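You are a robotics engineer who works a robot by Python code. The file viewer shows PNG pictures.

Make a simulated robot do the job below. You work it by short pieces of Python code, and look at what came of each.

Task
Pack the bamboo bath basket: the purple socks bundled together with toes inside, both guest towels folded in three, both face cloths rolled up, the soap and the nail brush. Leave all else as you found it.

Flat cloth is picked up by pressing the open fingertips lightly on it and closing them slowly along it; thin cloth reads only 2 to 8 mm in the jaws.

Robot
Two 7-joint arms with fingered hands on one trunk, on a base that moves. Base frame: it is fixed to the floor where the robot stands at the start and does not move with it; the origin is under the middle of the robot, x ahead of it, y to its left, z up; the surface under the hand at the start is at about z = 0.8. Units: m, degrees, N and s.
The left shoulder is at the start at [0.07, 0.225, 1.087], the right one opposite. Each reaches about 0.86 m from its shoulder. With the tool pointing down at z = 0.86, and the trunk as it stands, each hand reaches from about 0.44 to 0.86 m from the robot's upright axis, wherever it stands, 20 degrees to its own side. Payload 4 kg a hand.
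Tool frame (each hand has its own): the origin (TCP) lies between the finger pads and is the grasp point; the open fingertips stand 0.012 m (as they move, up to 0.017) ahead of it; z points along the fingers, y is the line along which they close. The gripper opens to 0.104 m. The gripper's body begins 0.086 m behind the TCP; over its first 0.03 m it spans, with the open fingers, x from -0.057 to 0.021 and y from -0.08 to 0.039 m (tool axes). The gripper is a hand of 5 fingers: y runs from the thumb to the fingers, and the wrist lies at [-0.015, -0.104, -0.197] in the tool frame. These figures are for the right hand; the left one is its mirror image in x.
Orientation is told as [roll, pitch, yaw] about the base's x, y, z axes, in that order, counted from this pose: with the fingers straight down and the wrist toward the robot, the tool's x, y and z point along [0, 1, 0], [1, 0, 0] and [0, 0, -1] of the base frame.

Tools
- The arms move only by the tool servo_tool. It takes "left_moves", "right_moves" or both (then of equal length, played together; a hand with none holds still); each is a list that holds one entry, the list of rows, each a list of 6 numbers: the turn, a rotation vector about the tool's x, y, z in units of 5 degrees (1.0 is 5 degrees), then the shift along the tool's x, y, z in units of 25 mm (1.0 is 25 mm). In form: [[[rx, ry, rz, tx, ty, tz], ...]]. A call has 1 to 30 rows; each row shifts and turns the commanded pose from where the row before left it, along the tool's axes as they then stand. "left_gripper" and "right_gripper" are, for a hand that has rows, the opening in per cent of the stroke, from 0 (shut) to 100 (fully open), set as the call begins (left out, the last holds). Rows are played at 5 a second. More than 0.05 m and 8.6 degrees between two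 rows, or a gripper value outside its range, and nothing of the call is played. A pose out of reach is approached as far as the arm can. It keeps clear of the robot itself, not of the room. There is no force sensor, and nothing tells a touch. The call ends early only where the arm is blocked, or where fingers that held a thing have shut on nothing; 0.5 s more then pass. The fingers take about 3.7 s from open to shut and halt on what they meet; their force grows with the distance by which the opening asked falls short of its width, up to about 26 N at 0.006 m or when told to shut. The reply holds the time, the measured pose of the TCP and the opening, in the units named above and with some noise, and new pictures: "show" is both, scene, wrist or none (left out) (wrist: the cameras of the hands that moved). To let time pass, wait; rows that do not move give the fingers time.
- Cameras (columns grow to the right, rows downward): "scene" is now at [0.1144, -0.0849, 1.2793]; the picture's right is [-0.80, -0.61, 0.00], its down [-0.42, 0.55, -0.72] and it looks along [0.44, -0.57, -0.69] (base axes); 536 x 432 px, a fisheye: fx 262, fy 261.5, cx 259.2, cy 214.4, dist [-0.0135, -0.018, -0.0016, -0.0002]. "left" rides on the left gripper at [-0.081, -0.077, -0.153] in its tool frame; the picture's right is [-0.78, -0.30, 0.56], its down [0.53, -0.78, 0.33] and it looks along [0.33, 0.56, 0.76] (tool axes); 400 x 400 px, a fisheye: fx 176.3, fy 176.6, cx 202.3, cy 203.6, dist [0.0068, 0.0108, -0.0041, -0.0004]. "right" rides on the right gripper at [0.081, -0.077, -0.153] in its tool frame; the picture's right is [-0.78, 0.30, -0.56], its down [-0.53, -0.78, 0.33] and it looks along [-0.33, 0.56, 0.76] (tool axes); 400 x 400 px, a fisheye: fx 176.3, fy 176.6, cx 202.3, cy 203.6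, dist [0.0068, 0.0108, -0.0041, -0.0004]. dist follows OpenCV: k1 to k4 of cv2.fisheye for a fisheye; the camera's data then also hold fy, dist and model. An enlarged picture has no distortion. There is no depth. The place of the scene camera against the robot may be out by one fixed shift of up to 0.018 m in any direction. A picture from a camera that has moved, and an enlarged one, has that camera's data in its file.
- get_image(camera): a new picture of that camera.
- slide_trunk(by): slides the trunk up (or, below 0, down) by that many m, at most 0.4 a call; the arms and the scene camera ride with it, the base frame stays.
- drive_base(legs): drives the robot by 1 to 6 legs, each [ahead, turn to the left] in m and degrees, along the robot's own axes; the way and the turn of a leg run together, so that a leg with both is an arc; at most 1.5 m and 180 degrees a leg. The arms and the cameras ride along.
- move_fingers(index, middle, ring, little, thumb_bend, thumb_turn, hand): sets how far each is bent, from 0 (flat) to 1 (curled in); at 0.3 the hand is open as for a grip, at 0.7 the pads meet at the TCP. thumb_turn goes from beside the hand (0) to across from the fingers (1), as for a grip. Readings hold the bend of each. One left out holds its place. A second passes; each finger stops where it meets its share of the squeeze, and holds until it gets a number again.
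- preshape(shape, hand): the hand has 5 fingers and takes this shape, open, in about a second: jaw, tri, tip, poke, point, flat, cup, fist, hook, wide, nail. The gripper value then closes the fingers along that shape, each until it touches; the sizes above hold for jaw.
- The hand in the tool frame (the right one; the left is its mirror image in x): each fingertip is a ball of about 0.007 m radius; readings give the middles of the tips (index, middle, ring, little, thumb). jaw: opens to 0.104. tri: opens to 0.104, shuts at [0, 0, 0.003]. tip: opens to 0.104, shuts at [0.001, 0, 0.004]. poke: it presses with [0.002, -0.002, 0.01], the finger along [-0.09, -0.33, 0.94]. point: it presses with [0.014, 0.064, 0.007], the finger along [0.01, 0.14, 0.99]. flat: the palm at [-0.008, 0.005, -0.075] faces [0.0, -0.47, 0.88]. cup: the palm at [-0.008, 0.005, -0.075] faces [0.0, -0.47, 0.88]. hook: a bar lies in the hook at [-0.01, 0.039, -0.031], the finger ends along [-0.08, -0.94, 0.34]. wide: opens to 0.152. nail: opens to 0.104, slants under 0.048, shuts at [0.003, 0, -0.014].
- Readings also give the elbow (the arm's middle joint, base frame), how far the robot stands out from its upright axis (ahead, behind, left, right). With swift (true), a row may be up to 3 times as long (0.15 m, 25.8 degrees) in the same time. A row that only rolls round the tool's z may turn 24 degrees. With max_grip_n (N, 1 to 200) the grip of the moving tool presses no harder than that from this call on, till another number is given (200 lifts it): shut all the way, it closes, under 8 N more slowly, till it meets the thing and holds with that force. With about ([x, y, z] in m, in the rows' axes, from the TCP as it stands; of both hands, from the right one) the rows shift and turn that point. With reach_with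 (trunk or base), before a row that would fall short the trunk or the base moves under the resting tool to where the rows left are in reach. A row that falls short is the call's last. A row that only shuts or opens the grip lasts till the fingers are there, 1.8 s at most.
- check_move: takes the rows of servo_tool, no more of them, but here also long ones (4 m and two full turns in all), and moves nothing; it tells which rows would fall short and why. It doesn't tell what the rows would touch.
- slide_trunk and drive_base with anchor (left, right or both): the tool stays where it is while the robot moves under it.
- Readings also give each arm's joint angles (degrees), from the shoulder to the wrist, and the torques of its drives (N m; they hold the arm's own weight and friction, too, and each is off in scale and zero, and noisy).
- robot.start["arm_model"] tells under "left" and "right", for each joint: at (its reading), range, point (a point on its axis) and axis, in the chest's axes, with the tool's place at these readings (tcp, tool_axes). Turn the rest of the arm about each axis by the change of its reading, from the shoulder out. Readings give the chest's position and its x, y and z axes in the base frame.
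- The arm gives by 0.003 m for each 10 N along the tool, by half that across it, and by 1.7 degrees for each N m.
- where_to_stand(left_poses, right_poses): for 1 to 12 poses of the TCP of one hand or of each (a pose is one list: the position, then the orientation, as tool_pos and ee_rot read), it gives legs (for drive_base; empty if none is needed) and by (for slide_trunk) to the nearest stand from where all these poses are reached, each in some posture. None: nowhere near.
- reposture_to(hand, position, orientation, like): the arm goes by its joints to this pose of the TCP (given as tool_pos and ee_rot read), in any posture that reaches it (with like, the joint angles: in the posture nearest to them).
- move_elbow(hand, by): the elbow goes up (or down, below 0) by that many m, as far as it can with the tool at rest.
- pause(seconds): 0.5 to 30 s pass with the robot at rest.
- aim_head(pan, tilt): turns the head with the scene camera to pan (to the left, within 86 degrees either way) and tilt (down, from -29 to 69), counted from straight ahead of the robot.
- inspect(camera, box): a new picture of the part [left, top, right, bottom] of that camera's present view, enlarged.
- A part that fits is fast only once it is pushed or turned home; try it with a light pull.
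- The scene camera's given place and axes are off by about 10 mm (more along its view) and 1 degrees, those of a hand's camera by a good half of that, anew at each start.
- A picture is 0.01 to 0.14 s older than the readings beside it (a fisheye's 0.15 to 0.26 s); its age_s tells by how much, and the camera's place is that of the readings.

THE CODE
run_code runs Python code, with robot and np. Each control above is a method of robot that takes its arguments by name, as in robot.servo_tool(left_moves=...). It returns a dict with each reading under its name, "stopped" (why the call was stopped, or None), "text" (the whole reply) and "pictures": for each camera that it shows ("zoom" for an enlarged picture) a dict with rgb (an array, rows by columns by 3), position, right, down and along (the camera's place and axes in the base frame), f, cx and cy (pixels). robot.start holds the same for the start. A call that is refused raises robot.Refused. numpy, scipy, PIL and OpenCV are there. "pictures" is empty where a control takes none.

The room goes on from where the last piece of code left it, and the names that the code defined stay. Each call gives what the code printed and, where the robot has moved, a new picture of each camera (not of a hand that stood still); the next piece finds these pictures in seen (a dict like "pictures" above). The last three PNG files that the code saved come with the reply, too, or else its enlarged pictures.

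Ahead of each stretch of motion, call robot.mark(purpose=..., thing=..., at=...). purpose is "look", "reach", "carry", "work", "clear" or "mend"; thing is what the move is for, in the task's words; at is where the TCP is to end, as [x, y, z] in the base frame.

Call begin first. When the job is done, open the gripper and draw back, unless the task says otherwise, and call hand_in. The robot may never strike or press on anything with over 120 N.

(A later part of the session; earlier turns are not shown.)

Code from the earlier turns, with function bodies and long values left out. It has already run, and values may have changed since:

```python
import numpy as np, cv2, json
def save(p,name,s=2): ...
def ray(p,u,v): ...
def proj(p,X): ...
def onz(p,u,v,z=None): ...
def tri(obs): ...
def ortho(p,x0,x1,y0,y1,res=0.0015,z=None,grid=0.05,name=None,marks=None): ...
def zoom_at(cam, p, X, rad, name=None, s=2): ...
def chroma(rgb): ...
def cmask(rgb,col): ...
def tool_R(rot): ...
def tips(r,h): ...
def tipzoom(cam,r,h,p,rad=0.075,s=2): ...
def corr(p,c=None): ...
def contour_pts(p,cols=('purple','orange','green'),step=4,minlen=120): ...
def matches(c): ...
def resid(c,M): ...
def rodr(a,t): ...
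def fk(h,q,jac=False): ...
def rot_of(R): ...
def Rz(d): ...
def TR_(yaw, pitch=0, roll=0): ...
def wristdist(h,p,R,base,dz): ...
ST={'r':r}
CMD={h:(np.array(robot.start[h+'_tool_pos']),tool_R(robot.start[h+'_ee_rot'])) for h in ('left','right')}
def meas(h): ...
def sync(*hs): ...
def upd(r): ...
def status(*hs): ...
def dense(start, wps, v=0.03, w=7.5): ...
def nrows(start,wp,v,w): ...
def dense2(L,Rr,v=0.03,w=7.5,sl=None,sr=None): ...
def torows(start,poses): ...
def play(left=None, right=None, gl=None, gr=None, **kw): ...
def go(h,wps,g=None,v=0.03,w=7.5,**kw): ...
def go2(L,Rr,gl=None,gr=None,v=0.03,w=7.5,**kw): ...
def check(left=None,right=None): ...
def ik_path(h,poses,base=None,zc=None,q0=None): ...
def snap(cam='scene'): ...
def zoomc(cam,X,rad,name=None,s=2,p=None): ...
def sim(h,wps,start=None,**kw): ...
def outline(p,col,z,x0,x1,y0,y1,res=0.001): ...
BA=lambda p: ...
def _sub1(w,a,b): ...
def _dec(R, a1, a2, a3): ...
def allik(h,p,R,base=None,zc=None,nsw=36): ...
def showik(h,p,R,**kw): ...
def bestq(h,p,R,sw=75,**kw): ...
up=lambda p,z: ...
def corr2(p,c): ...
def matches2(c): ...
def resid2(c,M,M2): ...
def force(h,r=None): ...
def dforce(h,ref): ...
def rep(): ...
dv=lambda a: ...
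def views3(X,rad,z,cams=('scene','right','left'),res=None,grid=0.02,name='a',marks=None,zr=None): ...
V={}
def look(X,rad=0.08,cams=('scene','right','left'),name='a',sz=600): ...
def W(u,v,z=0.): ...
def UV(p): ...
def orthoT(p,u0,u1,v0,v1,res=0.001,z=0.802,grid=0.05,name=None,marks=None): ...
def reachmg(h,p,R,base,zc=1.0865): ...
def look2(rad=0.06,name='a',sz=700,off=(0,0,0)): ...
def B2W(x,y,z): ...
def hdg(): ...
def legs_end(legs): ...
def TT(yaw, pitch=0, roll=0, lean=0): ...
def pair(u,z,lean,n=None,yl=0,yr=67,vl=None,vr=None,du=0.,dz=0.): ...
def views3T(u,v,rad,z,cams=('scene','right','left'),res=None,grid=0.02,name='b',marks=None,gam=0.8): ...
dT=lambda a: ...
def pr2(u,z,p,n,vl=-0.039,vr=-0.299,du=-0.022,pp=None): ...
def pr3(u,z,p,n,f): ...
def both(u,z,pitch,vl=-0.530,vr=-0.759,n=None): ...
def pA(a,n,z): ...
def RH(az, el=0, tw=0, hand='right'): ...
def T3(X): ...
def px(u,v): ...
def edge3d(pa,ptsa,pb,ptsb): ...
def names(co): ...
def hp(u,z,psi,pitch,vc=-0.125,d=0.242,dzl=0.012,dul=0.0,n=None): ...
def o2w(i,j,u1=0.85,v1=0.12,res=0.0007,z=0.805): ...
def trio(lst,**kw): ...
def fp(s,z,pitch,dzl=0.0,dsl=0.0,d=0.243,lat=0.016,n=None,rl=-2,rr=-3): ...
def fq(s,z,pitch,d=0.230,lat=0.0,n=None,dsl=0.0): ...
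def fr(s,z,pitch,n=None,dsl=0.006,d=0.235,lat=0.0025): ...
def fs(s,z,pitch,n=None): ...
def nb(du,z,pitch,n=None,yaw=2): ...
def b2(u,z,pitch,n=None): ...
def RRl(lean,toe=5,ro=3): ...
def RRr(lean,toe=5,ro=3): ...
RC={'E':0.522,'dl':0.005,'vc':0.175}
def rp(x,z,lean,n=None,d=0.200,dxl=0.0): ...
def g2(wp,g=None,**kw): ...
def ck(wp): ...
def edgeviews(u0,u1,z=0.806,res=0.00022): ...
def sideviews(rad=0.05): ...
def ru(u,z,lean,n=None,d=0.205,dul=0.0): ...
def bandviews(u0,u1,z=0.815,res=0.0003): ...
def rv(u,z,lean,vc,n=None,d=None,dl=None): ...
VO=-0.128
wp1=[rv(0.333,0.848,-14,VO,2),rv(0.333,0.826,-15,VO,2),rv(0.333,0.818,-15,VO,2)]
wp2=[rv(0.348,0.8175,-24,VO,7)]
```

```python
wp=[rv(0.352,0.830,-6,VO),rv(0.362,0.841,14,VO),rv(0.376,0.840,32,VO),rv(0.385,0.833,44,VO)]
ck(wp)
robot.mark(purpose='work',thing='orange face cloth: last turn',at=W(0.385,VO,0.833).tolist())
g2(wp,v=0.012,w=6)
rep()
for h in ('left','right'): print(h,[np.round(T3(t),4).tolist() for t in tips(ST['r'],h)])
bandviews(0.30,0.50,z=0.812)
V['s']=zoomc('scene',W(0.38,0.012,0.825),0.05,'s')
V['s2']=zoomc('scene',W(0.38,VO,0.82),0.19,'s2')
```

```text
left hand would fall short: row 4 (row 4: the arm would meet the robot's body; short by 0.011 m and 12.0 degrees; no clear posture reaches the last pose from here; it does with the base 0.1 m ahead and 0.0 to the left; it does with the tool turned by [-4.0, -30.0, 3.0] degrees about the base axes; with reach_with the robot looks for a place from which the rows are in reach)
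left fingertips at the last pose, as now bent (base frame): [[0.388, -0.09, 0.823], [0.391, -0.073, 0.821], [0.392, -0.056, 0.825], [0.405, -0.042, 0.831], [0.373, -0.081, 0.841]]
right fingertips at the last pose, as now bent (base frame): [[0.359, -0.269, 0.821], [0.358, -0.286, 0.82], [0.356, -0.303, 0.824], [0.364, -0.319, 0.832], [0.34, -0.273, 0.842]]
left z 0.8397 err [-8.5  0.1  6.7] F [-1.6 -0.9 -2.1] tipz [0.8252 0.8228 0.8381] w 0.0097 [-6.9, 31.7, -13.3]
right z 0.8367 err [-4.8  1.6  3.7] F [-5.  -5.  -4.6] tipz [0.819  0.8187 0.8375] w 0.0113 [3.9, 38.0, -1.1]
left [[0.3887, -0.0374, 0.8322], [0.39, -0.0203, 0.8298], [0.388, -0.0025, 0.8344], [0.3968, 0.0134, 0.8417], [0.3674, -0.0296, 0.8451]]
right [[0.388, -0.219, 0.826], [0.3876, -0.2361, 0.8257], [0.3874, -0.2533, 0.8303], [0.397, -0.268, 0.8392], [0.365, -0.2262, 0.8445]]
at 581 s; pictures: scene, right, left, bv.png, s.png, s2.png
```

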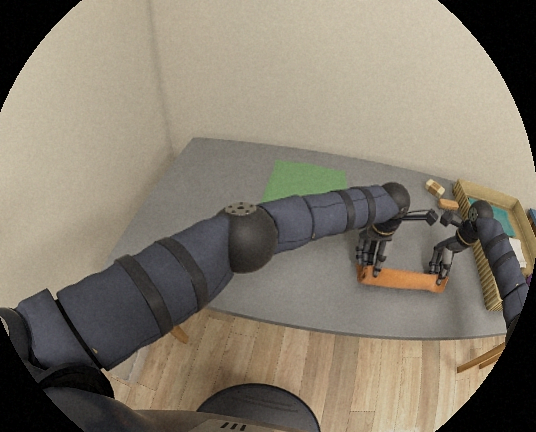

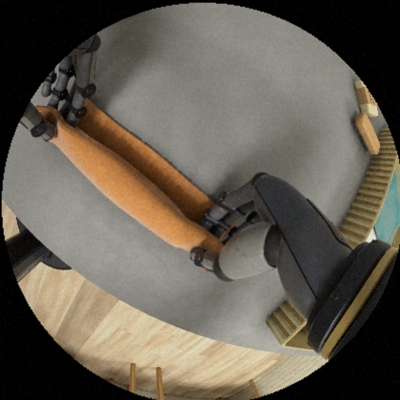

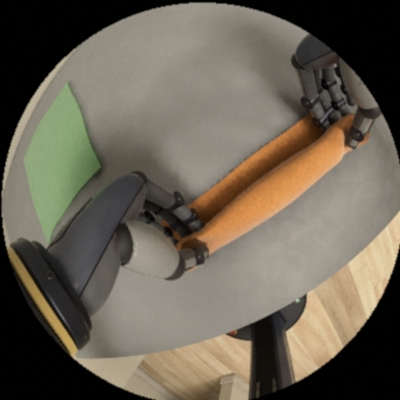

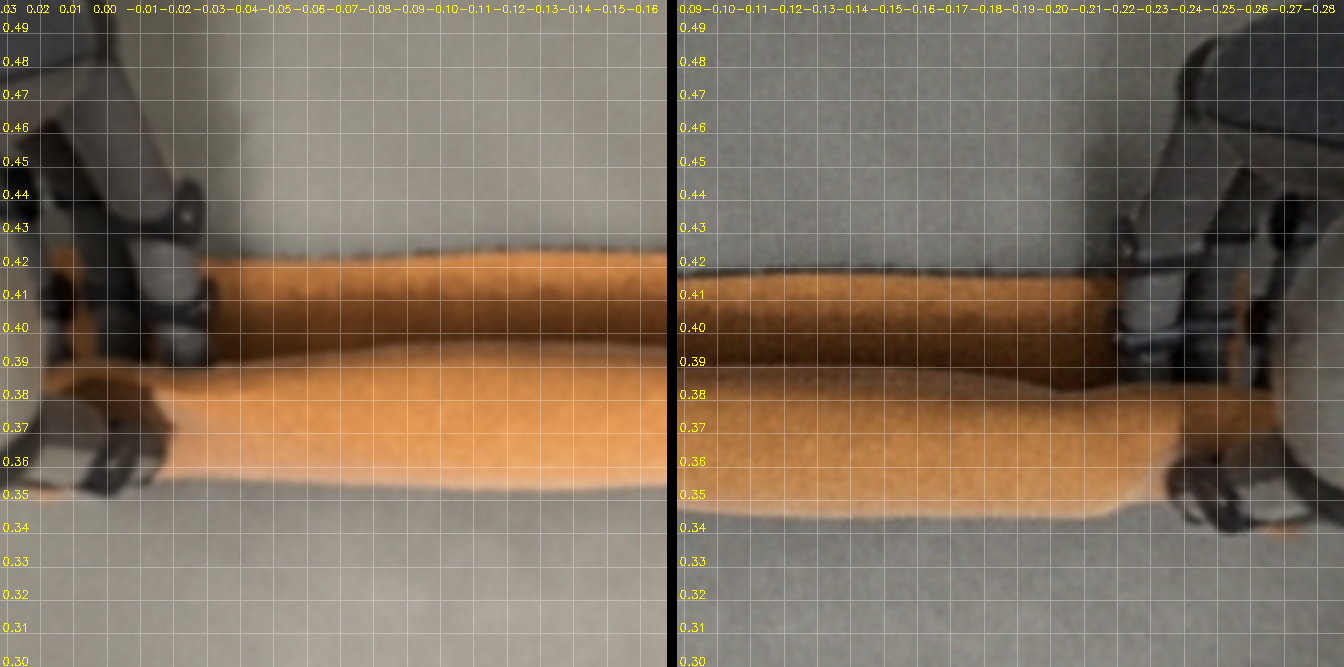

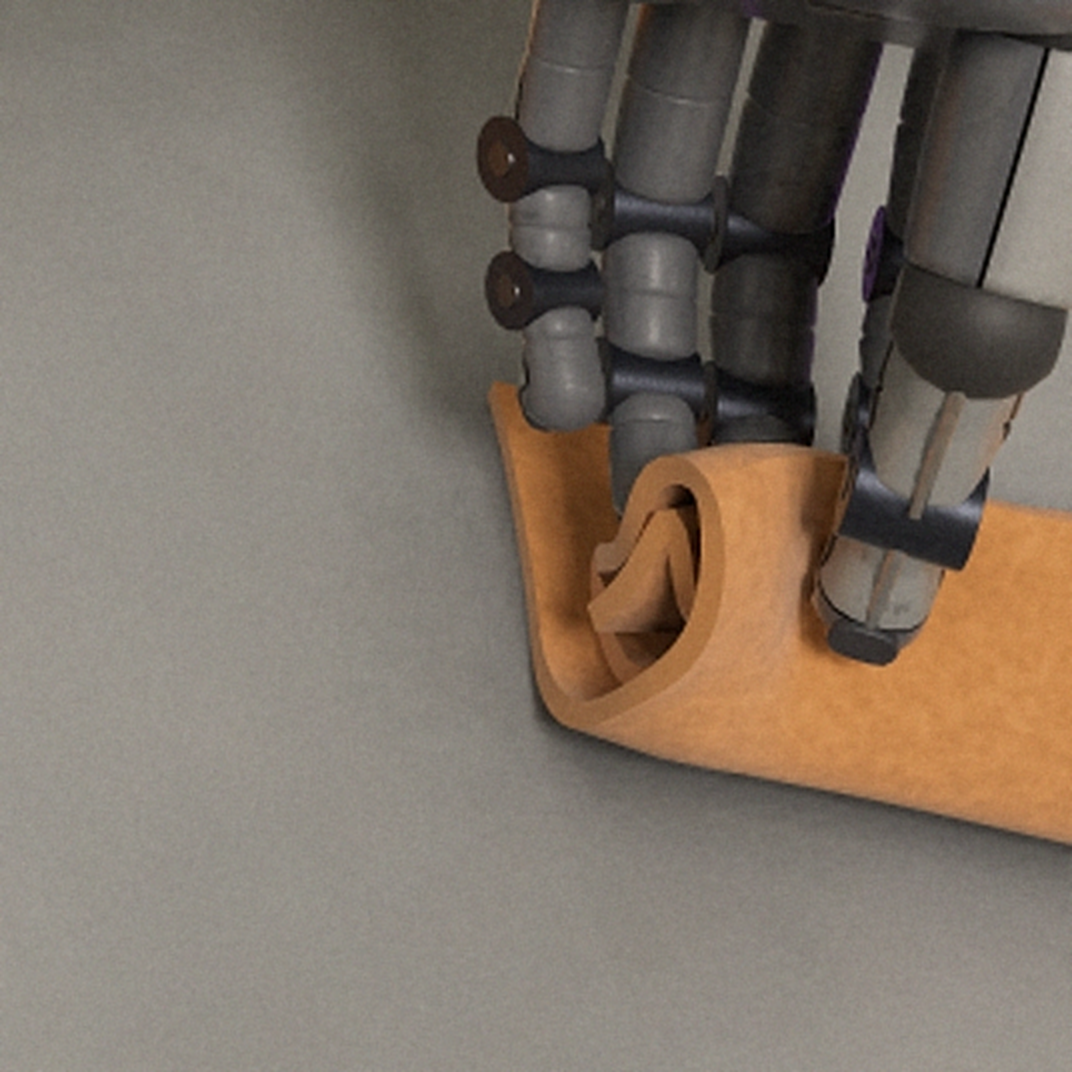

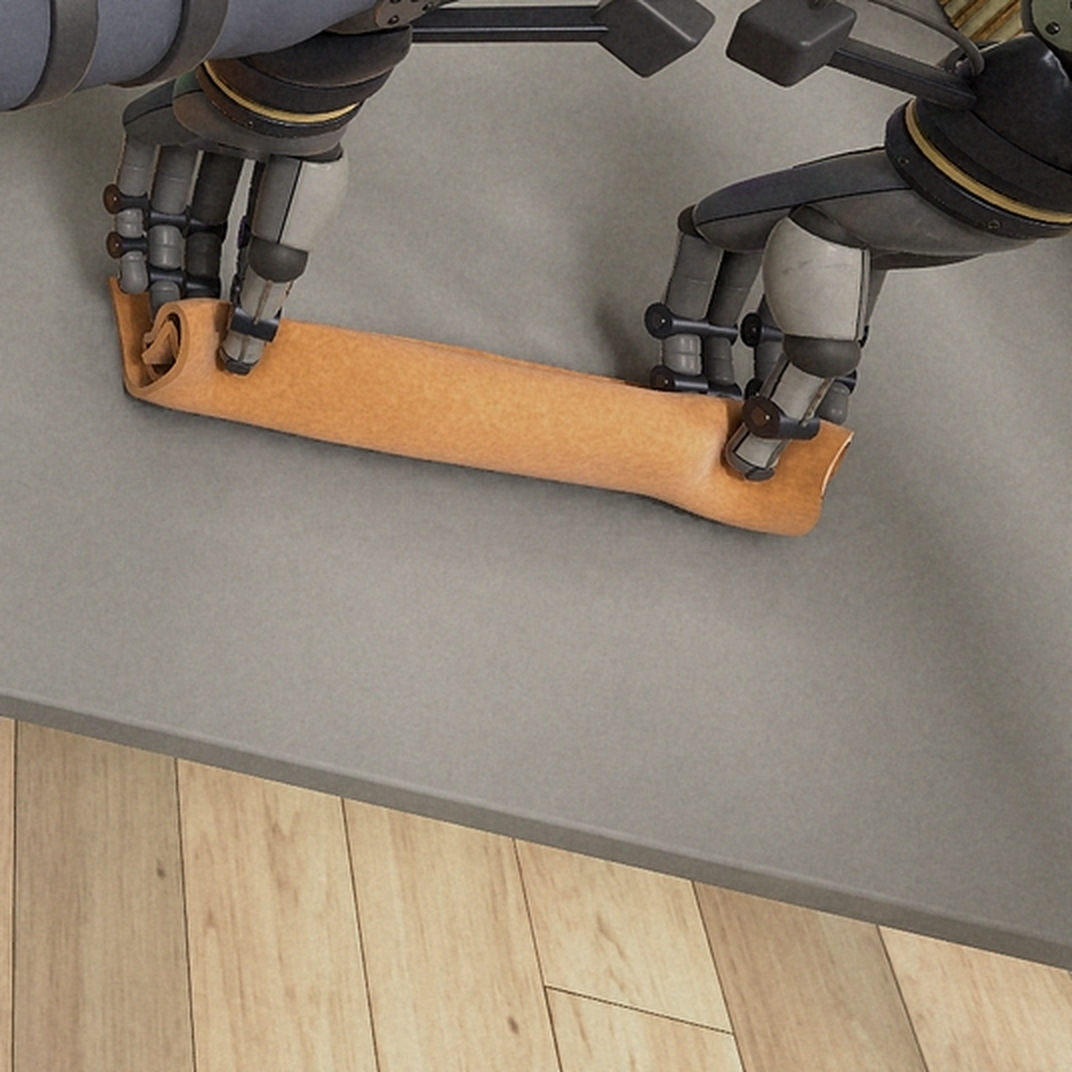

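```python
sync('left','right')
def ckok(wp):
    A,B=[w[0] for w in wp],[w[1] for w in wp]
    r=robot.check_move(left_moves=[torows(CMD['left'],[(a[0],a[1]) for a in A])],right_moves=[torows(CMD['right'],[(b[0],b[1]) for b in B])])
    t=r['text'].split('\n'); t=[l for l in t if 'fingertips' not in l]; print(t)
    return 'fall short' not in r['text']
wp=[rv(0.358,0.837,38,VO),rv(0.338,0.832,46,VO)]
if ckok(wp):
    robot.mark(purpose='work',thing='orange face cloth: last turn',at=W(0.338,VO,0.832).tolist())
    g2(wp,v=0.012,w=6)
    rep()
    for h in ('left','right'): print(h,[np.round(T3(t),4).tolist() for t in tips(ST['r'],h)])
    bandviews(0.26,0.46,z=0.812)
    V['s']=zoomc('scene',W(0.34,0.012,0.825),0.05,'s')
```

```text
["left hand would fall short: row 1, 2 (row 1: the arm would meet the robot's body; short by 0.009 m and 3.0 degrees; the last pose is in reach with the trunk moved by -0.05 m; with reach_with the robot looks for a place from which the rows are in reach)"]
at 581 s; pictures: scene
```

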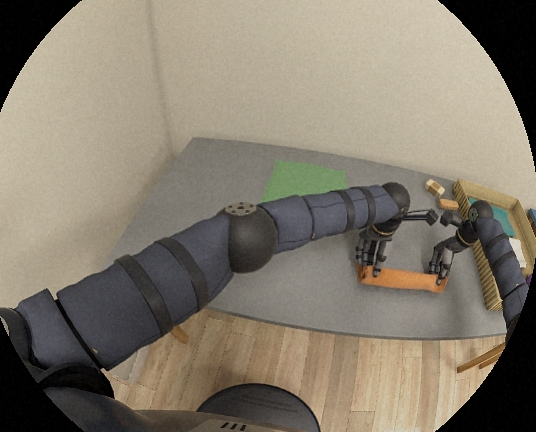

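```python
for wp in ([rv(0.345,0.837,33,VO),rv(0.325,0.832,44,VO)],[rv(0.345,0.837,33,VO+0.01),rv(0.325,0.832,46,VO+0.01)],[rv(0.340,0.837,32,VO),rv(0.315,0.832,46,VO)]):
    ckok(wp)
```

```text
['every row is in reach']
['every row is in reach']
['every row is in reach']
at 581 s; pictures: scene
```

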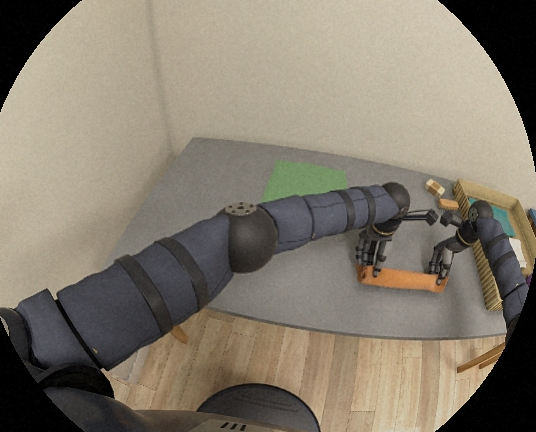

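```python
wp=[rv(0.340,0.837,32,VO),rv(0.316,0.831,46,VO)]
robot.mark(purpose='work',thing='orange face cloth: last turn',at=W(0.316,VO,0.831).tolist())
g2(wp,v=0.014,w=6)
rep()
for h in ('left','right'): print(h,[np.round(T3(t),4).tolist() for t in tips(ST['r'],h)])
bandviews(0.24,0.44,z=0.812)
V['s']=zoomc('scene',W(0.32,0.012,0.825),0.05,'s')
```

```text
left z 0.8314 err [ 0.3 -0.9  0.4] F [-0.5 -2.5 -1.8] tipz [0.8156 0.813  0.8334] w 0.0097 [-9.2, 45.6, -14.7]
right z 0.8309 err [ 0.2 -0.  -0.1] F [-4.6 -3.8 -3.5] tipz [0.8122 0.8119 0.8337] w 0.0113 [5.7, 45.8, -0.4]
left [[0.3265, -0.0372, 0.8226], [0.3272, -0.0201, 0.82], [0.3264, -0.0023, 0.8248], [0.3366, 0.0136, 0.8297], [0.3099, -0.0288, 0.8404]]
right [[0.3227, -0.2199, 0.8192], [0.3221, -0.2371, 0.8189], [0.3224, -0.2542, 0.8234], [0.333, -0.2691, 0.8308], [0.3023, -0.2271, 0.8407]]
at 583 s; pictures: scene, right, left, bv.png, s.png
```

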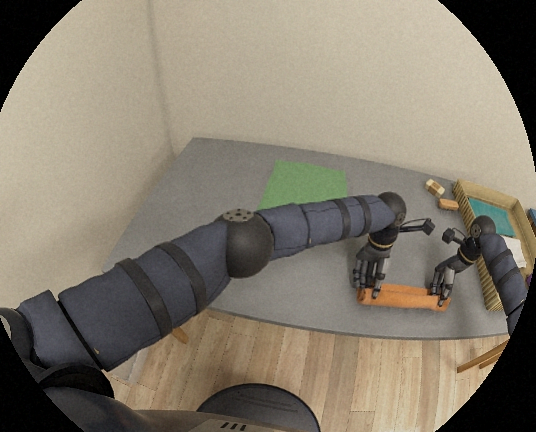

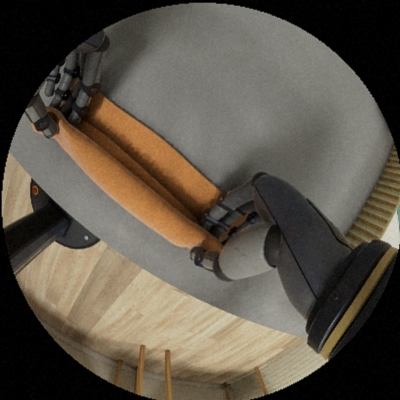

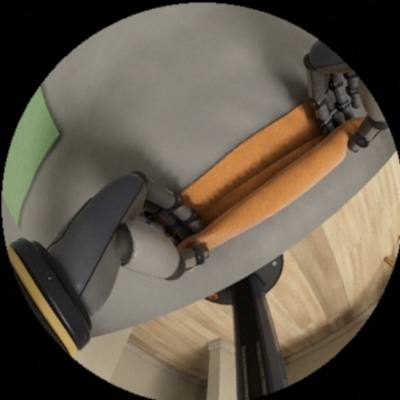

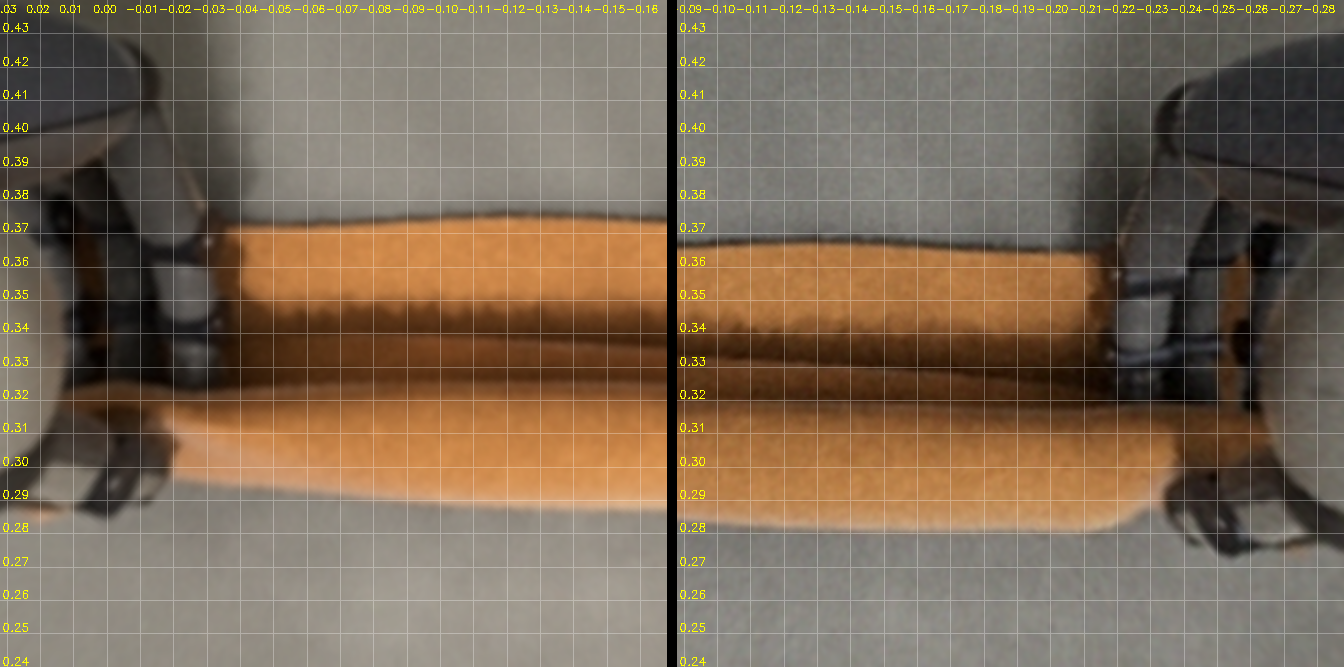

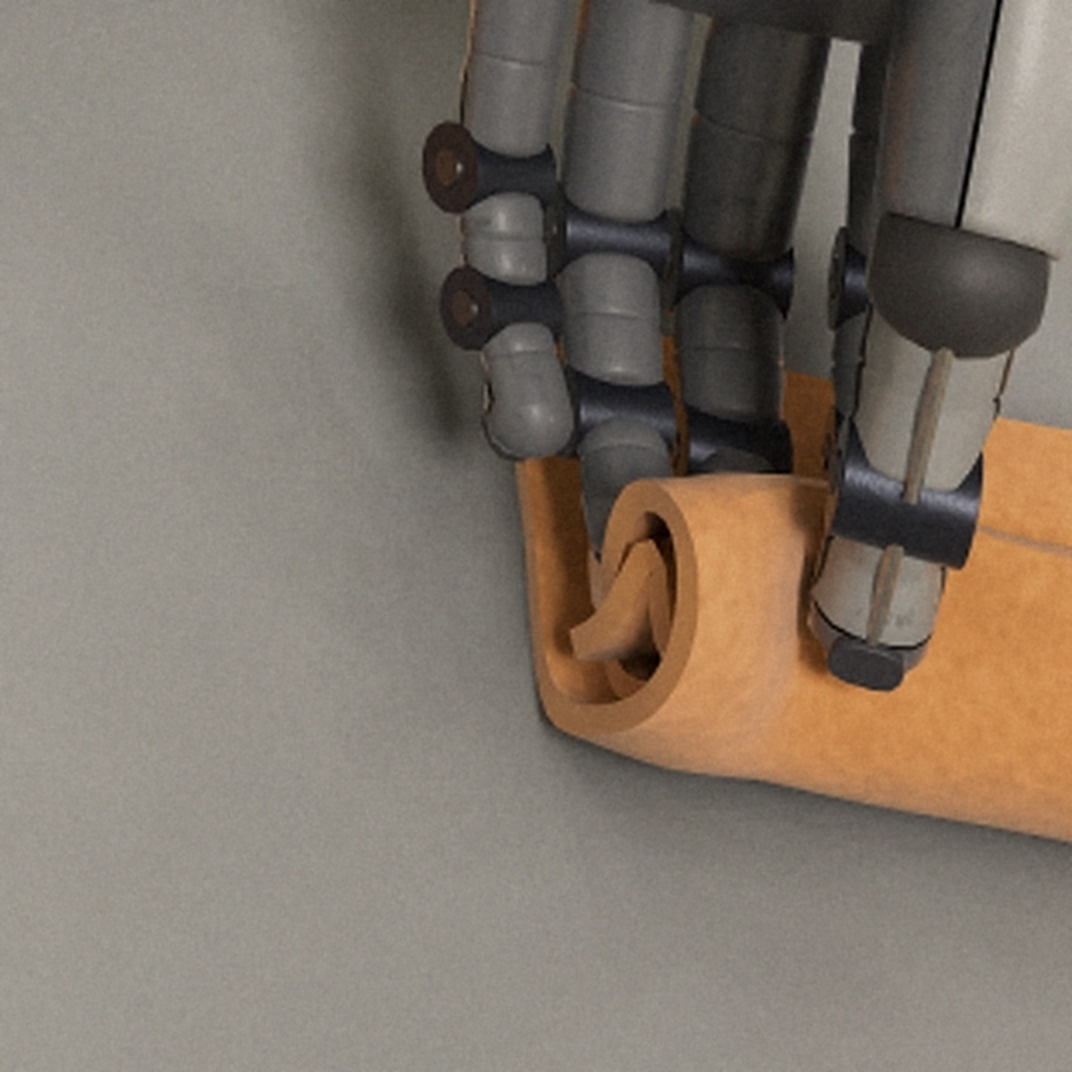

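```python
wp=[rv(0.318,0.840,45,VO),rv(0.335,0.842,41,VO),rv(0.355,0.836,36,VO)]
if ckok(wp):
    robot.mark(purpose='work',thing='orange face cloth: last turn',at=W(0.355,VO,0.836).tolist())
    g2(wp,v=0.012,w=6)
    rep()
    for h in ('left','right'): print(h,[np.round(T3(t),4).tolist() for t in tips(ST['r'],h)])
    bandviews(0.26,0.46,z=0.812)
    V['s']=zoomc('scene',W(0.35,0.012,0.825),0.05,'s')
```

```text
['every row is in reach']
left z 0.8366 err [-0.1 -0.7  0.6] F [-1.7 -2.2 -3.4] tipz [0.8216 0.8191 0.8364] w 0.0097 [-7.8, 36.0, -13.9]
right z 0.8354 err [ 0.5  0.2 -0.6] F [-4.2 -3.8 -4.2] tipz [0.818  0.8163 0.8356] w 0.0113 [3.7, 35.8, -1.6]
left [[0.3666, -0.0371, 0.8286], [0.3677, -0.02, 0.8261], [0.3661, -0.0022, 0.8308], [0.3754, 0.0137, 0.8373], [0.3472, -0.0287, 0.8434]]
right [[0.364, -0.2197, 0.825], [0.3645, -0.2359, 0.8233], [0.363, -0.2541, 0.8293], [0.3721, -0.2689, 0.8385], [0.3402, -0.2269, 0.8426]]
at 584 s; pictures: scene, right, left, bv.png, s.png
```

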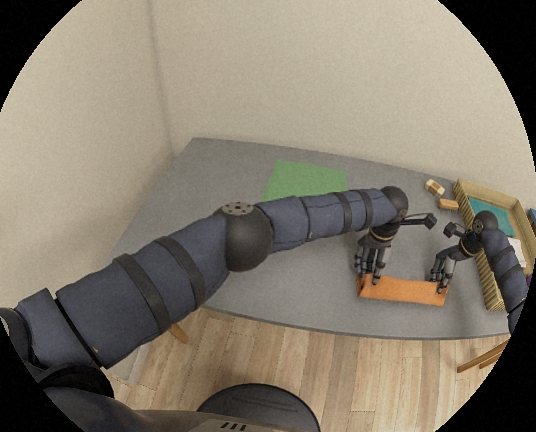

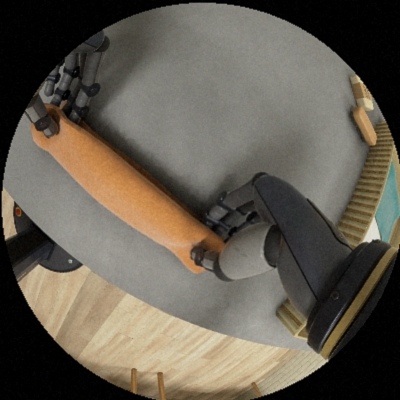

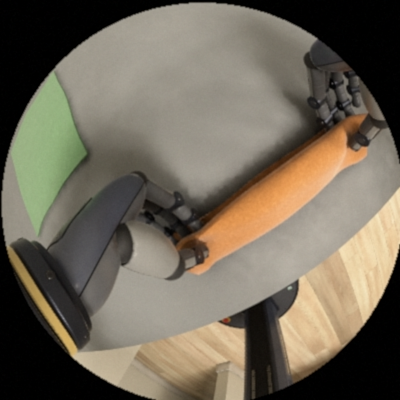

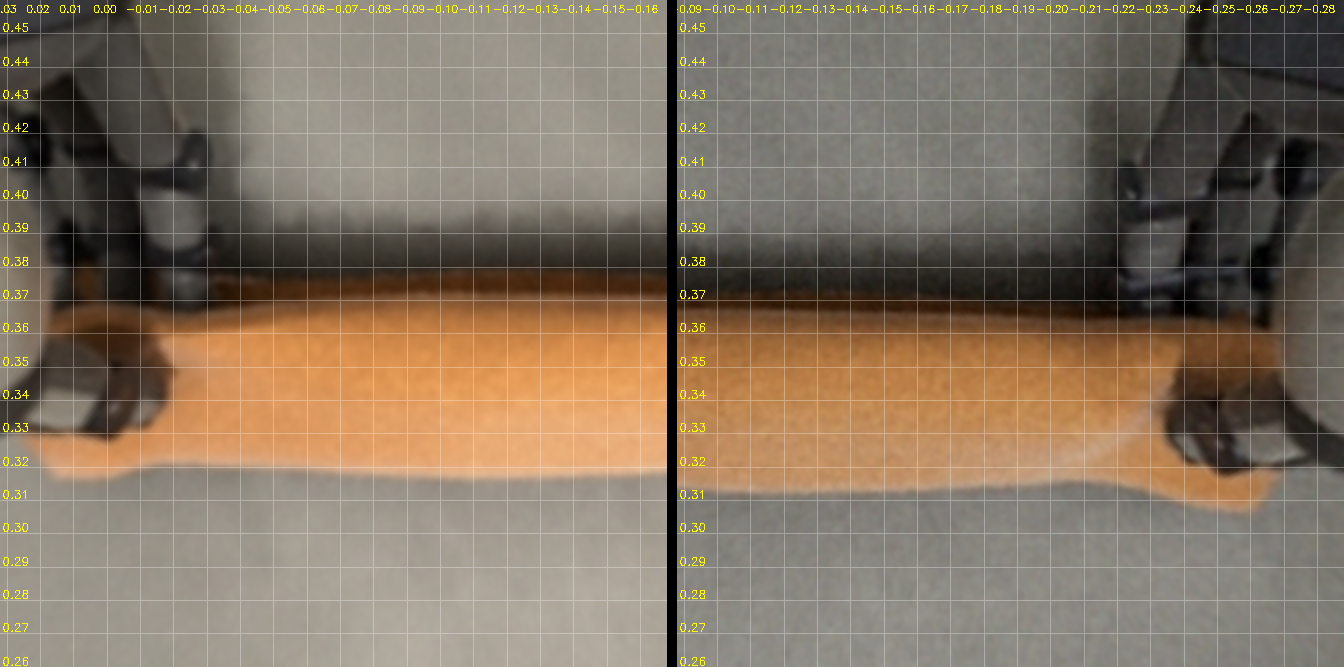

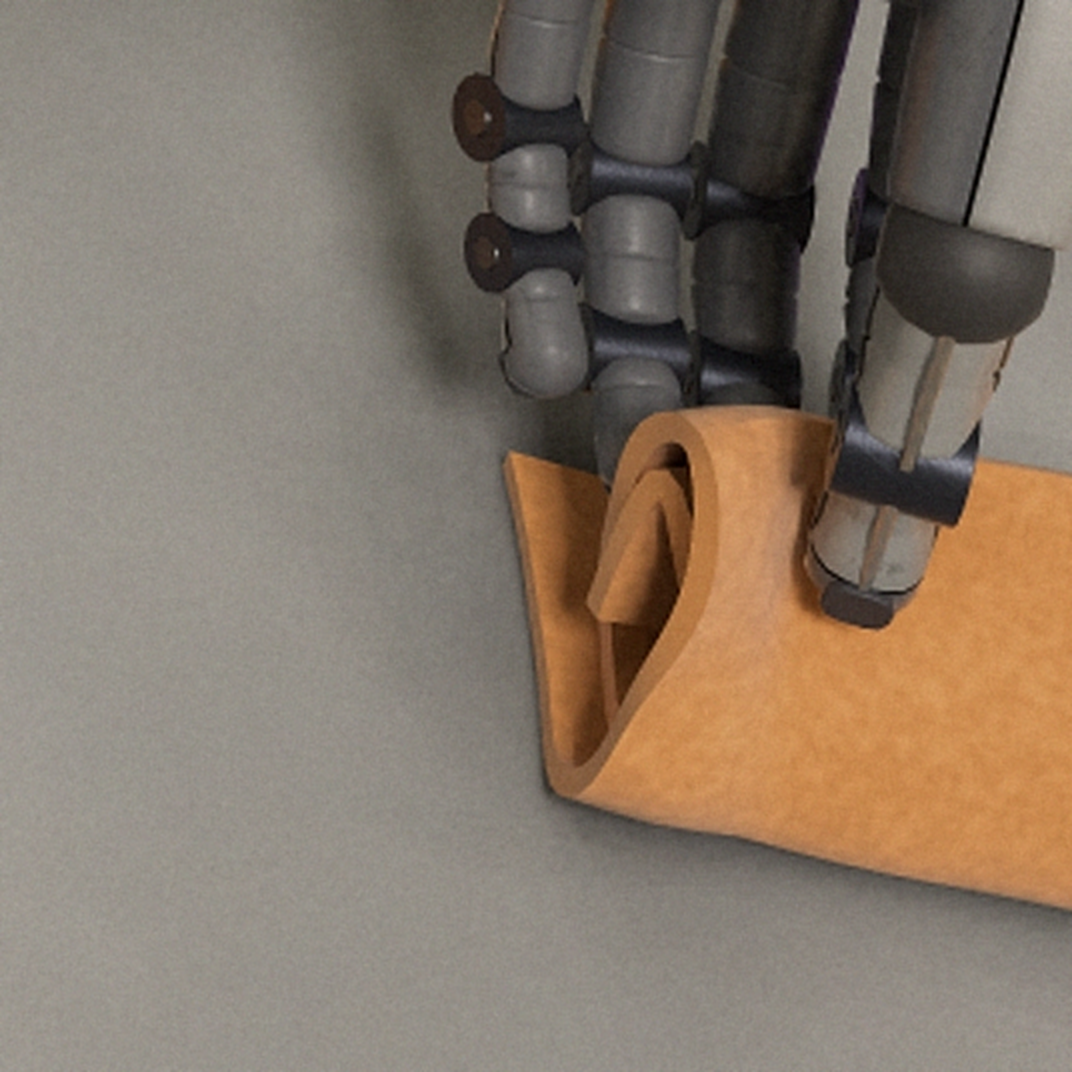

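```python
wp=[rv(0.358,0.834,32,VO,1),rv(0.373,0.830,17,VO,4),rv(0.385,0.8285,3,VO,3)]
if ckok(wp):
    robot.mark(purpose='clear',thing='orange face cloth roll',at=W(0.385,VO,0.8285).tolist())
    g2(wp,g=0.046)
    rep()
    for h in ('left','right'): print(h,[np.round(T3(t),4).tolist() for t in tips(ST['r'],h)])
    bandviews(0.26,0.46,z=0.815)
    V['s']=zoomc('scene',W(0.35,0.012,0.82),0.05,'s')
```

```text
['every row is in reach']
left z 0.8289 err [-0.  -0.5  0.4] F [-2.4  1.7  0.9] tipz [0.8168 0.8151 0.8206] w 0.0449 [-4.6, 3.1, -12.7]
right z 0.8287 err [-0.1  0.3  0.2] F [-4.7 -1.2  0.4] tipz [0.8165 0.8161 0.8206] w 0.0449 [0.2, 2.9, -2.5]
left [[0.4197, -0.0398, 0.8238], [0.4218, -0.0212, 0.8221], [0.4245, -0.0041, 0.8238], [0.4278, 0.0104, 0.8355], [0.3596, -0.027, 0.8276]]
right [[0.4135, -0.2179, 0.8235], [0.4153, -0.235, 0.8231], [0.4169, -0.2516, 0.8265], [0.4207, -0.2674, 0.8382], [0.3536, -0.2295, 0.8276]]
at 586 s; pictures: scene, right, left, bv.png, s.png
```

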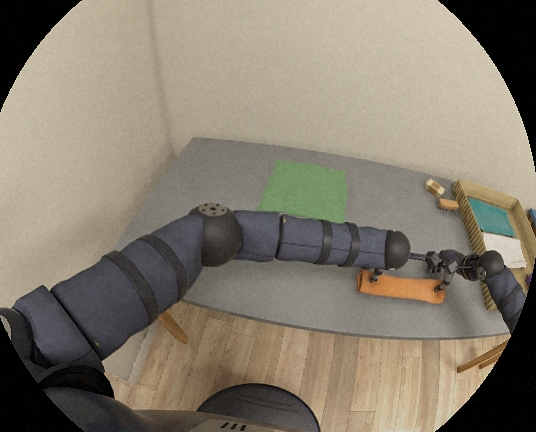

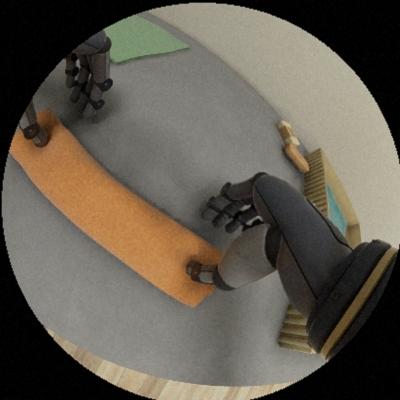

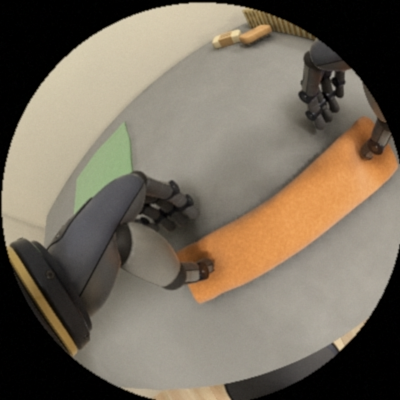

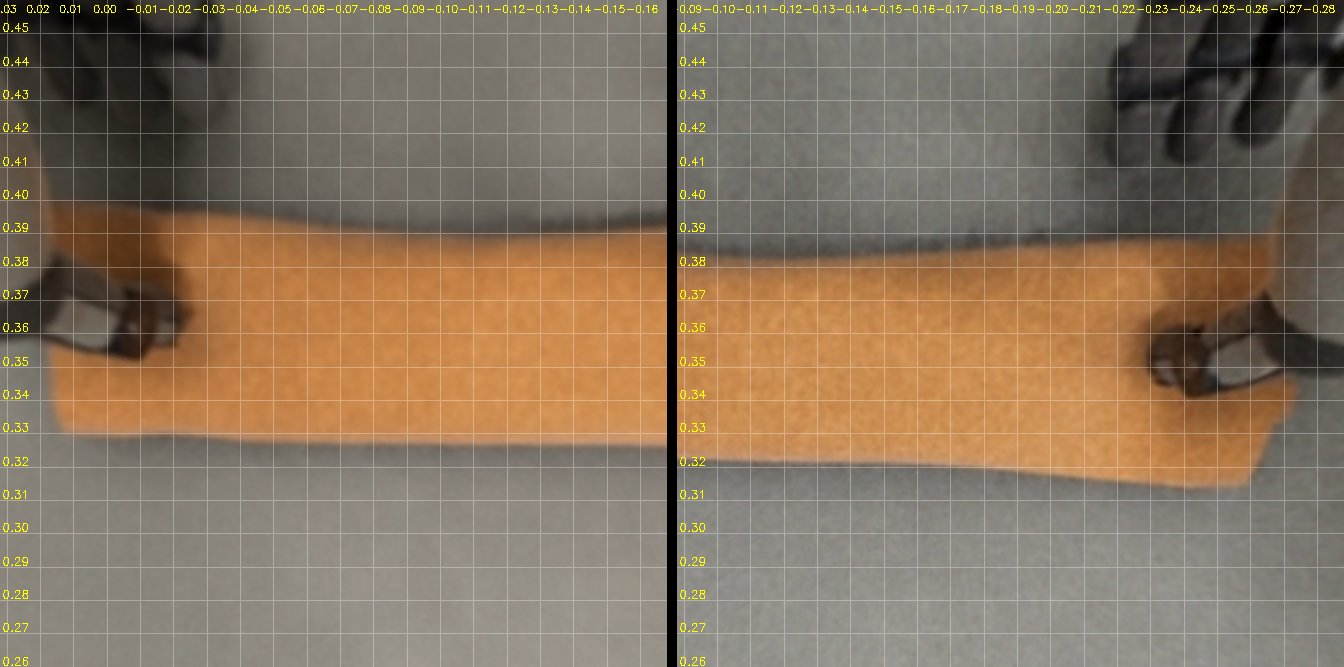

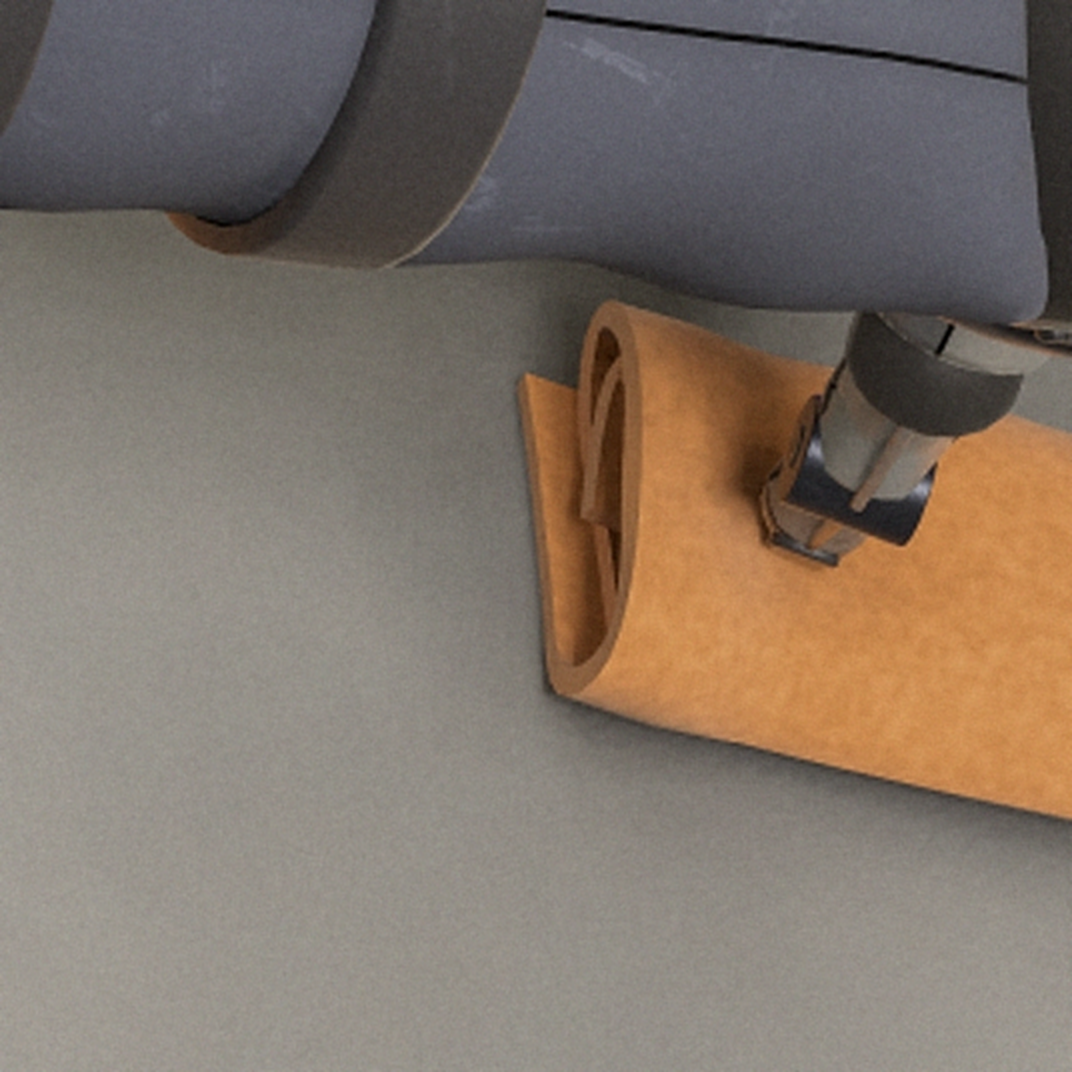

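```python
VG=0.185
RC['dl']=0.0
pre=[rv(0.385,0.86,0,VO),rv(0.45,0.88,-3,0.03),rv(0.555,0.86,-6,VG),rv(0.565,0.812,-6,VG)]
ckok(pre)
ckok(pre+[rv(0.53,0.93,0,VG),rv(0.42,1.05,5,VG),rv(0.32,1.085,10,VG),rv(0.42,0.96,10,VG),rv(0.55,0.833,10,VG)])
for uu in (0.55,0.45,0.36):
    ckok(pre+[rv(uu,0.85,0,VG),rv(uu,0.815,21,VG),rv(uu-0.03,0.85,-10,VG),rv(uu-0.06,0.83,-45,VG)])
```

```text
['every row is in reach']
['every row is in reach']
['every row is in reach']
['every row is in reach']
['every row is in reach']
at 586 s; pictures: scene
```

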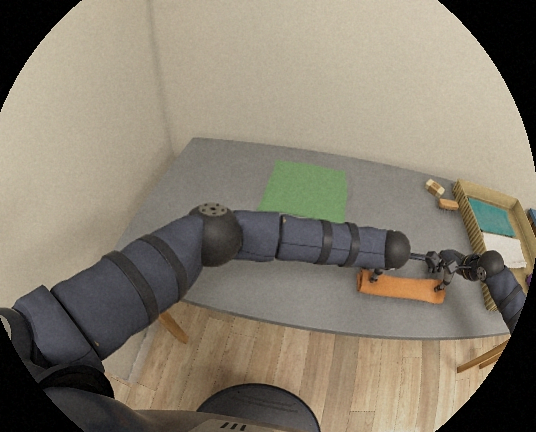

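```python
robot.mark(purpose='clear',thing='orange face cloth roll',at=W(0.385,VO,0.86).tolist())
g2([rv(0.385,0.845,2,VO,2,dl=0.006),rv(0.392,0.865,1,VO+0.005,1,dl=0.005)])
VG=0.178; RC['vc']=VG
robot.mark(purpose='reach',thing='green face cloth',at=W(0.56,VG,0.85).tolist())
g2([rv(0.44,0.88,-2,0.0),rv(0.54,0.868,-6,0.16),rv(0.56,0.85,-6,VG)],g=0.033,v=0.035)
rep()
bandviews(0.50,0.66,z=0.805)
V['s']=zoomc('scene',W(0.35,0.012,0.82),0.05,'s')
V['s2']=zoomc('scene',W(0.35,VO,0.82),0.19,'s2')
```

```text
left z 0.8499 err [-0.4  0.3 -0.1] F [ 2.4 -6.6 -7.3] tipz [0.8413 0.8412 0.8385] w 0.0312 [-3.3, -6.1, -12.5]
right z 0.851 err [ 0.1 -0.2  1. ] F [-8.5 -9.5 -5.2] tipz [0.8427 0.8421 0.839 ] w 0.0328 [-0.4, -5.8, -2.5]
at 590 s; pictures: scene, right, left, bv.png, s.png, s2.png
```

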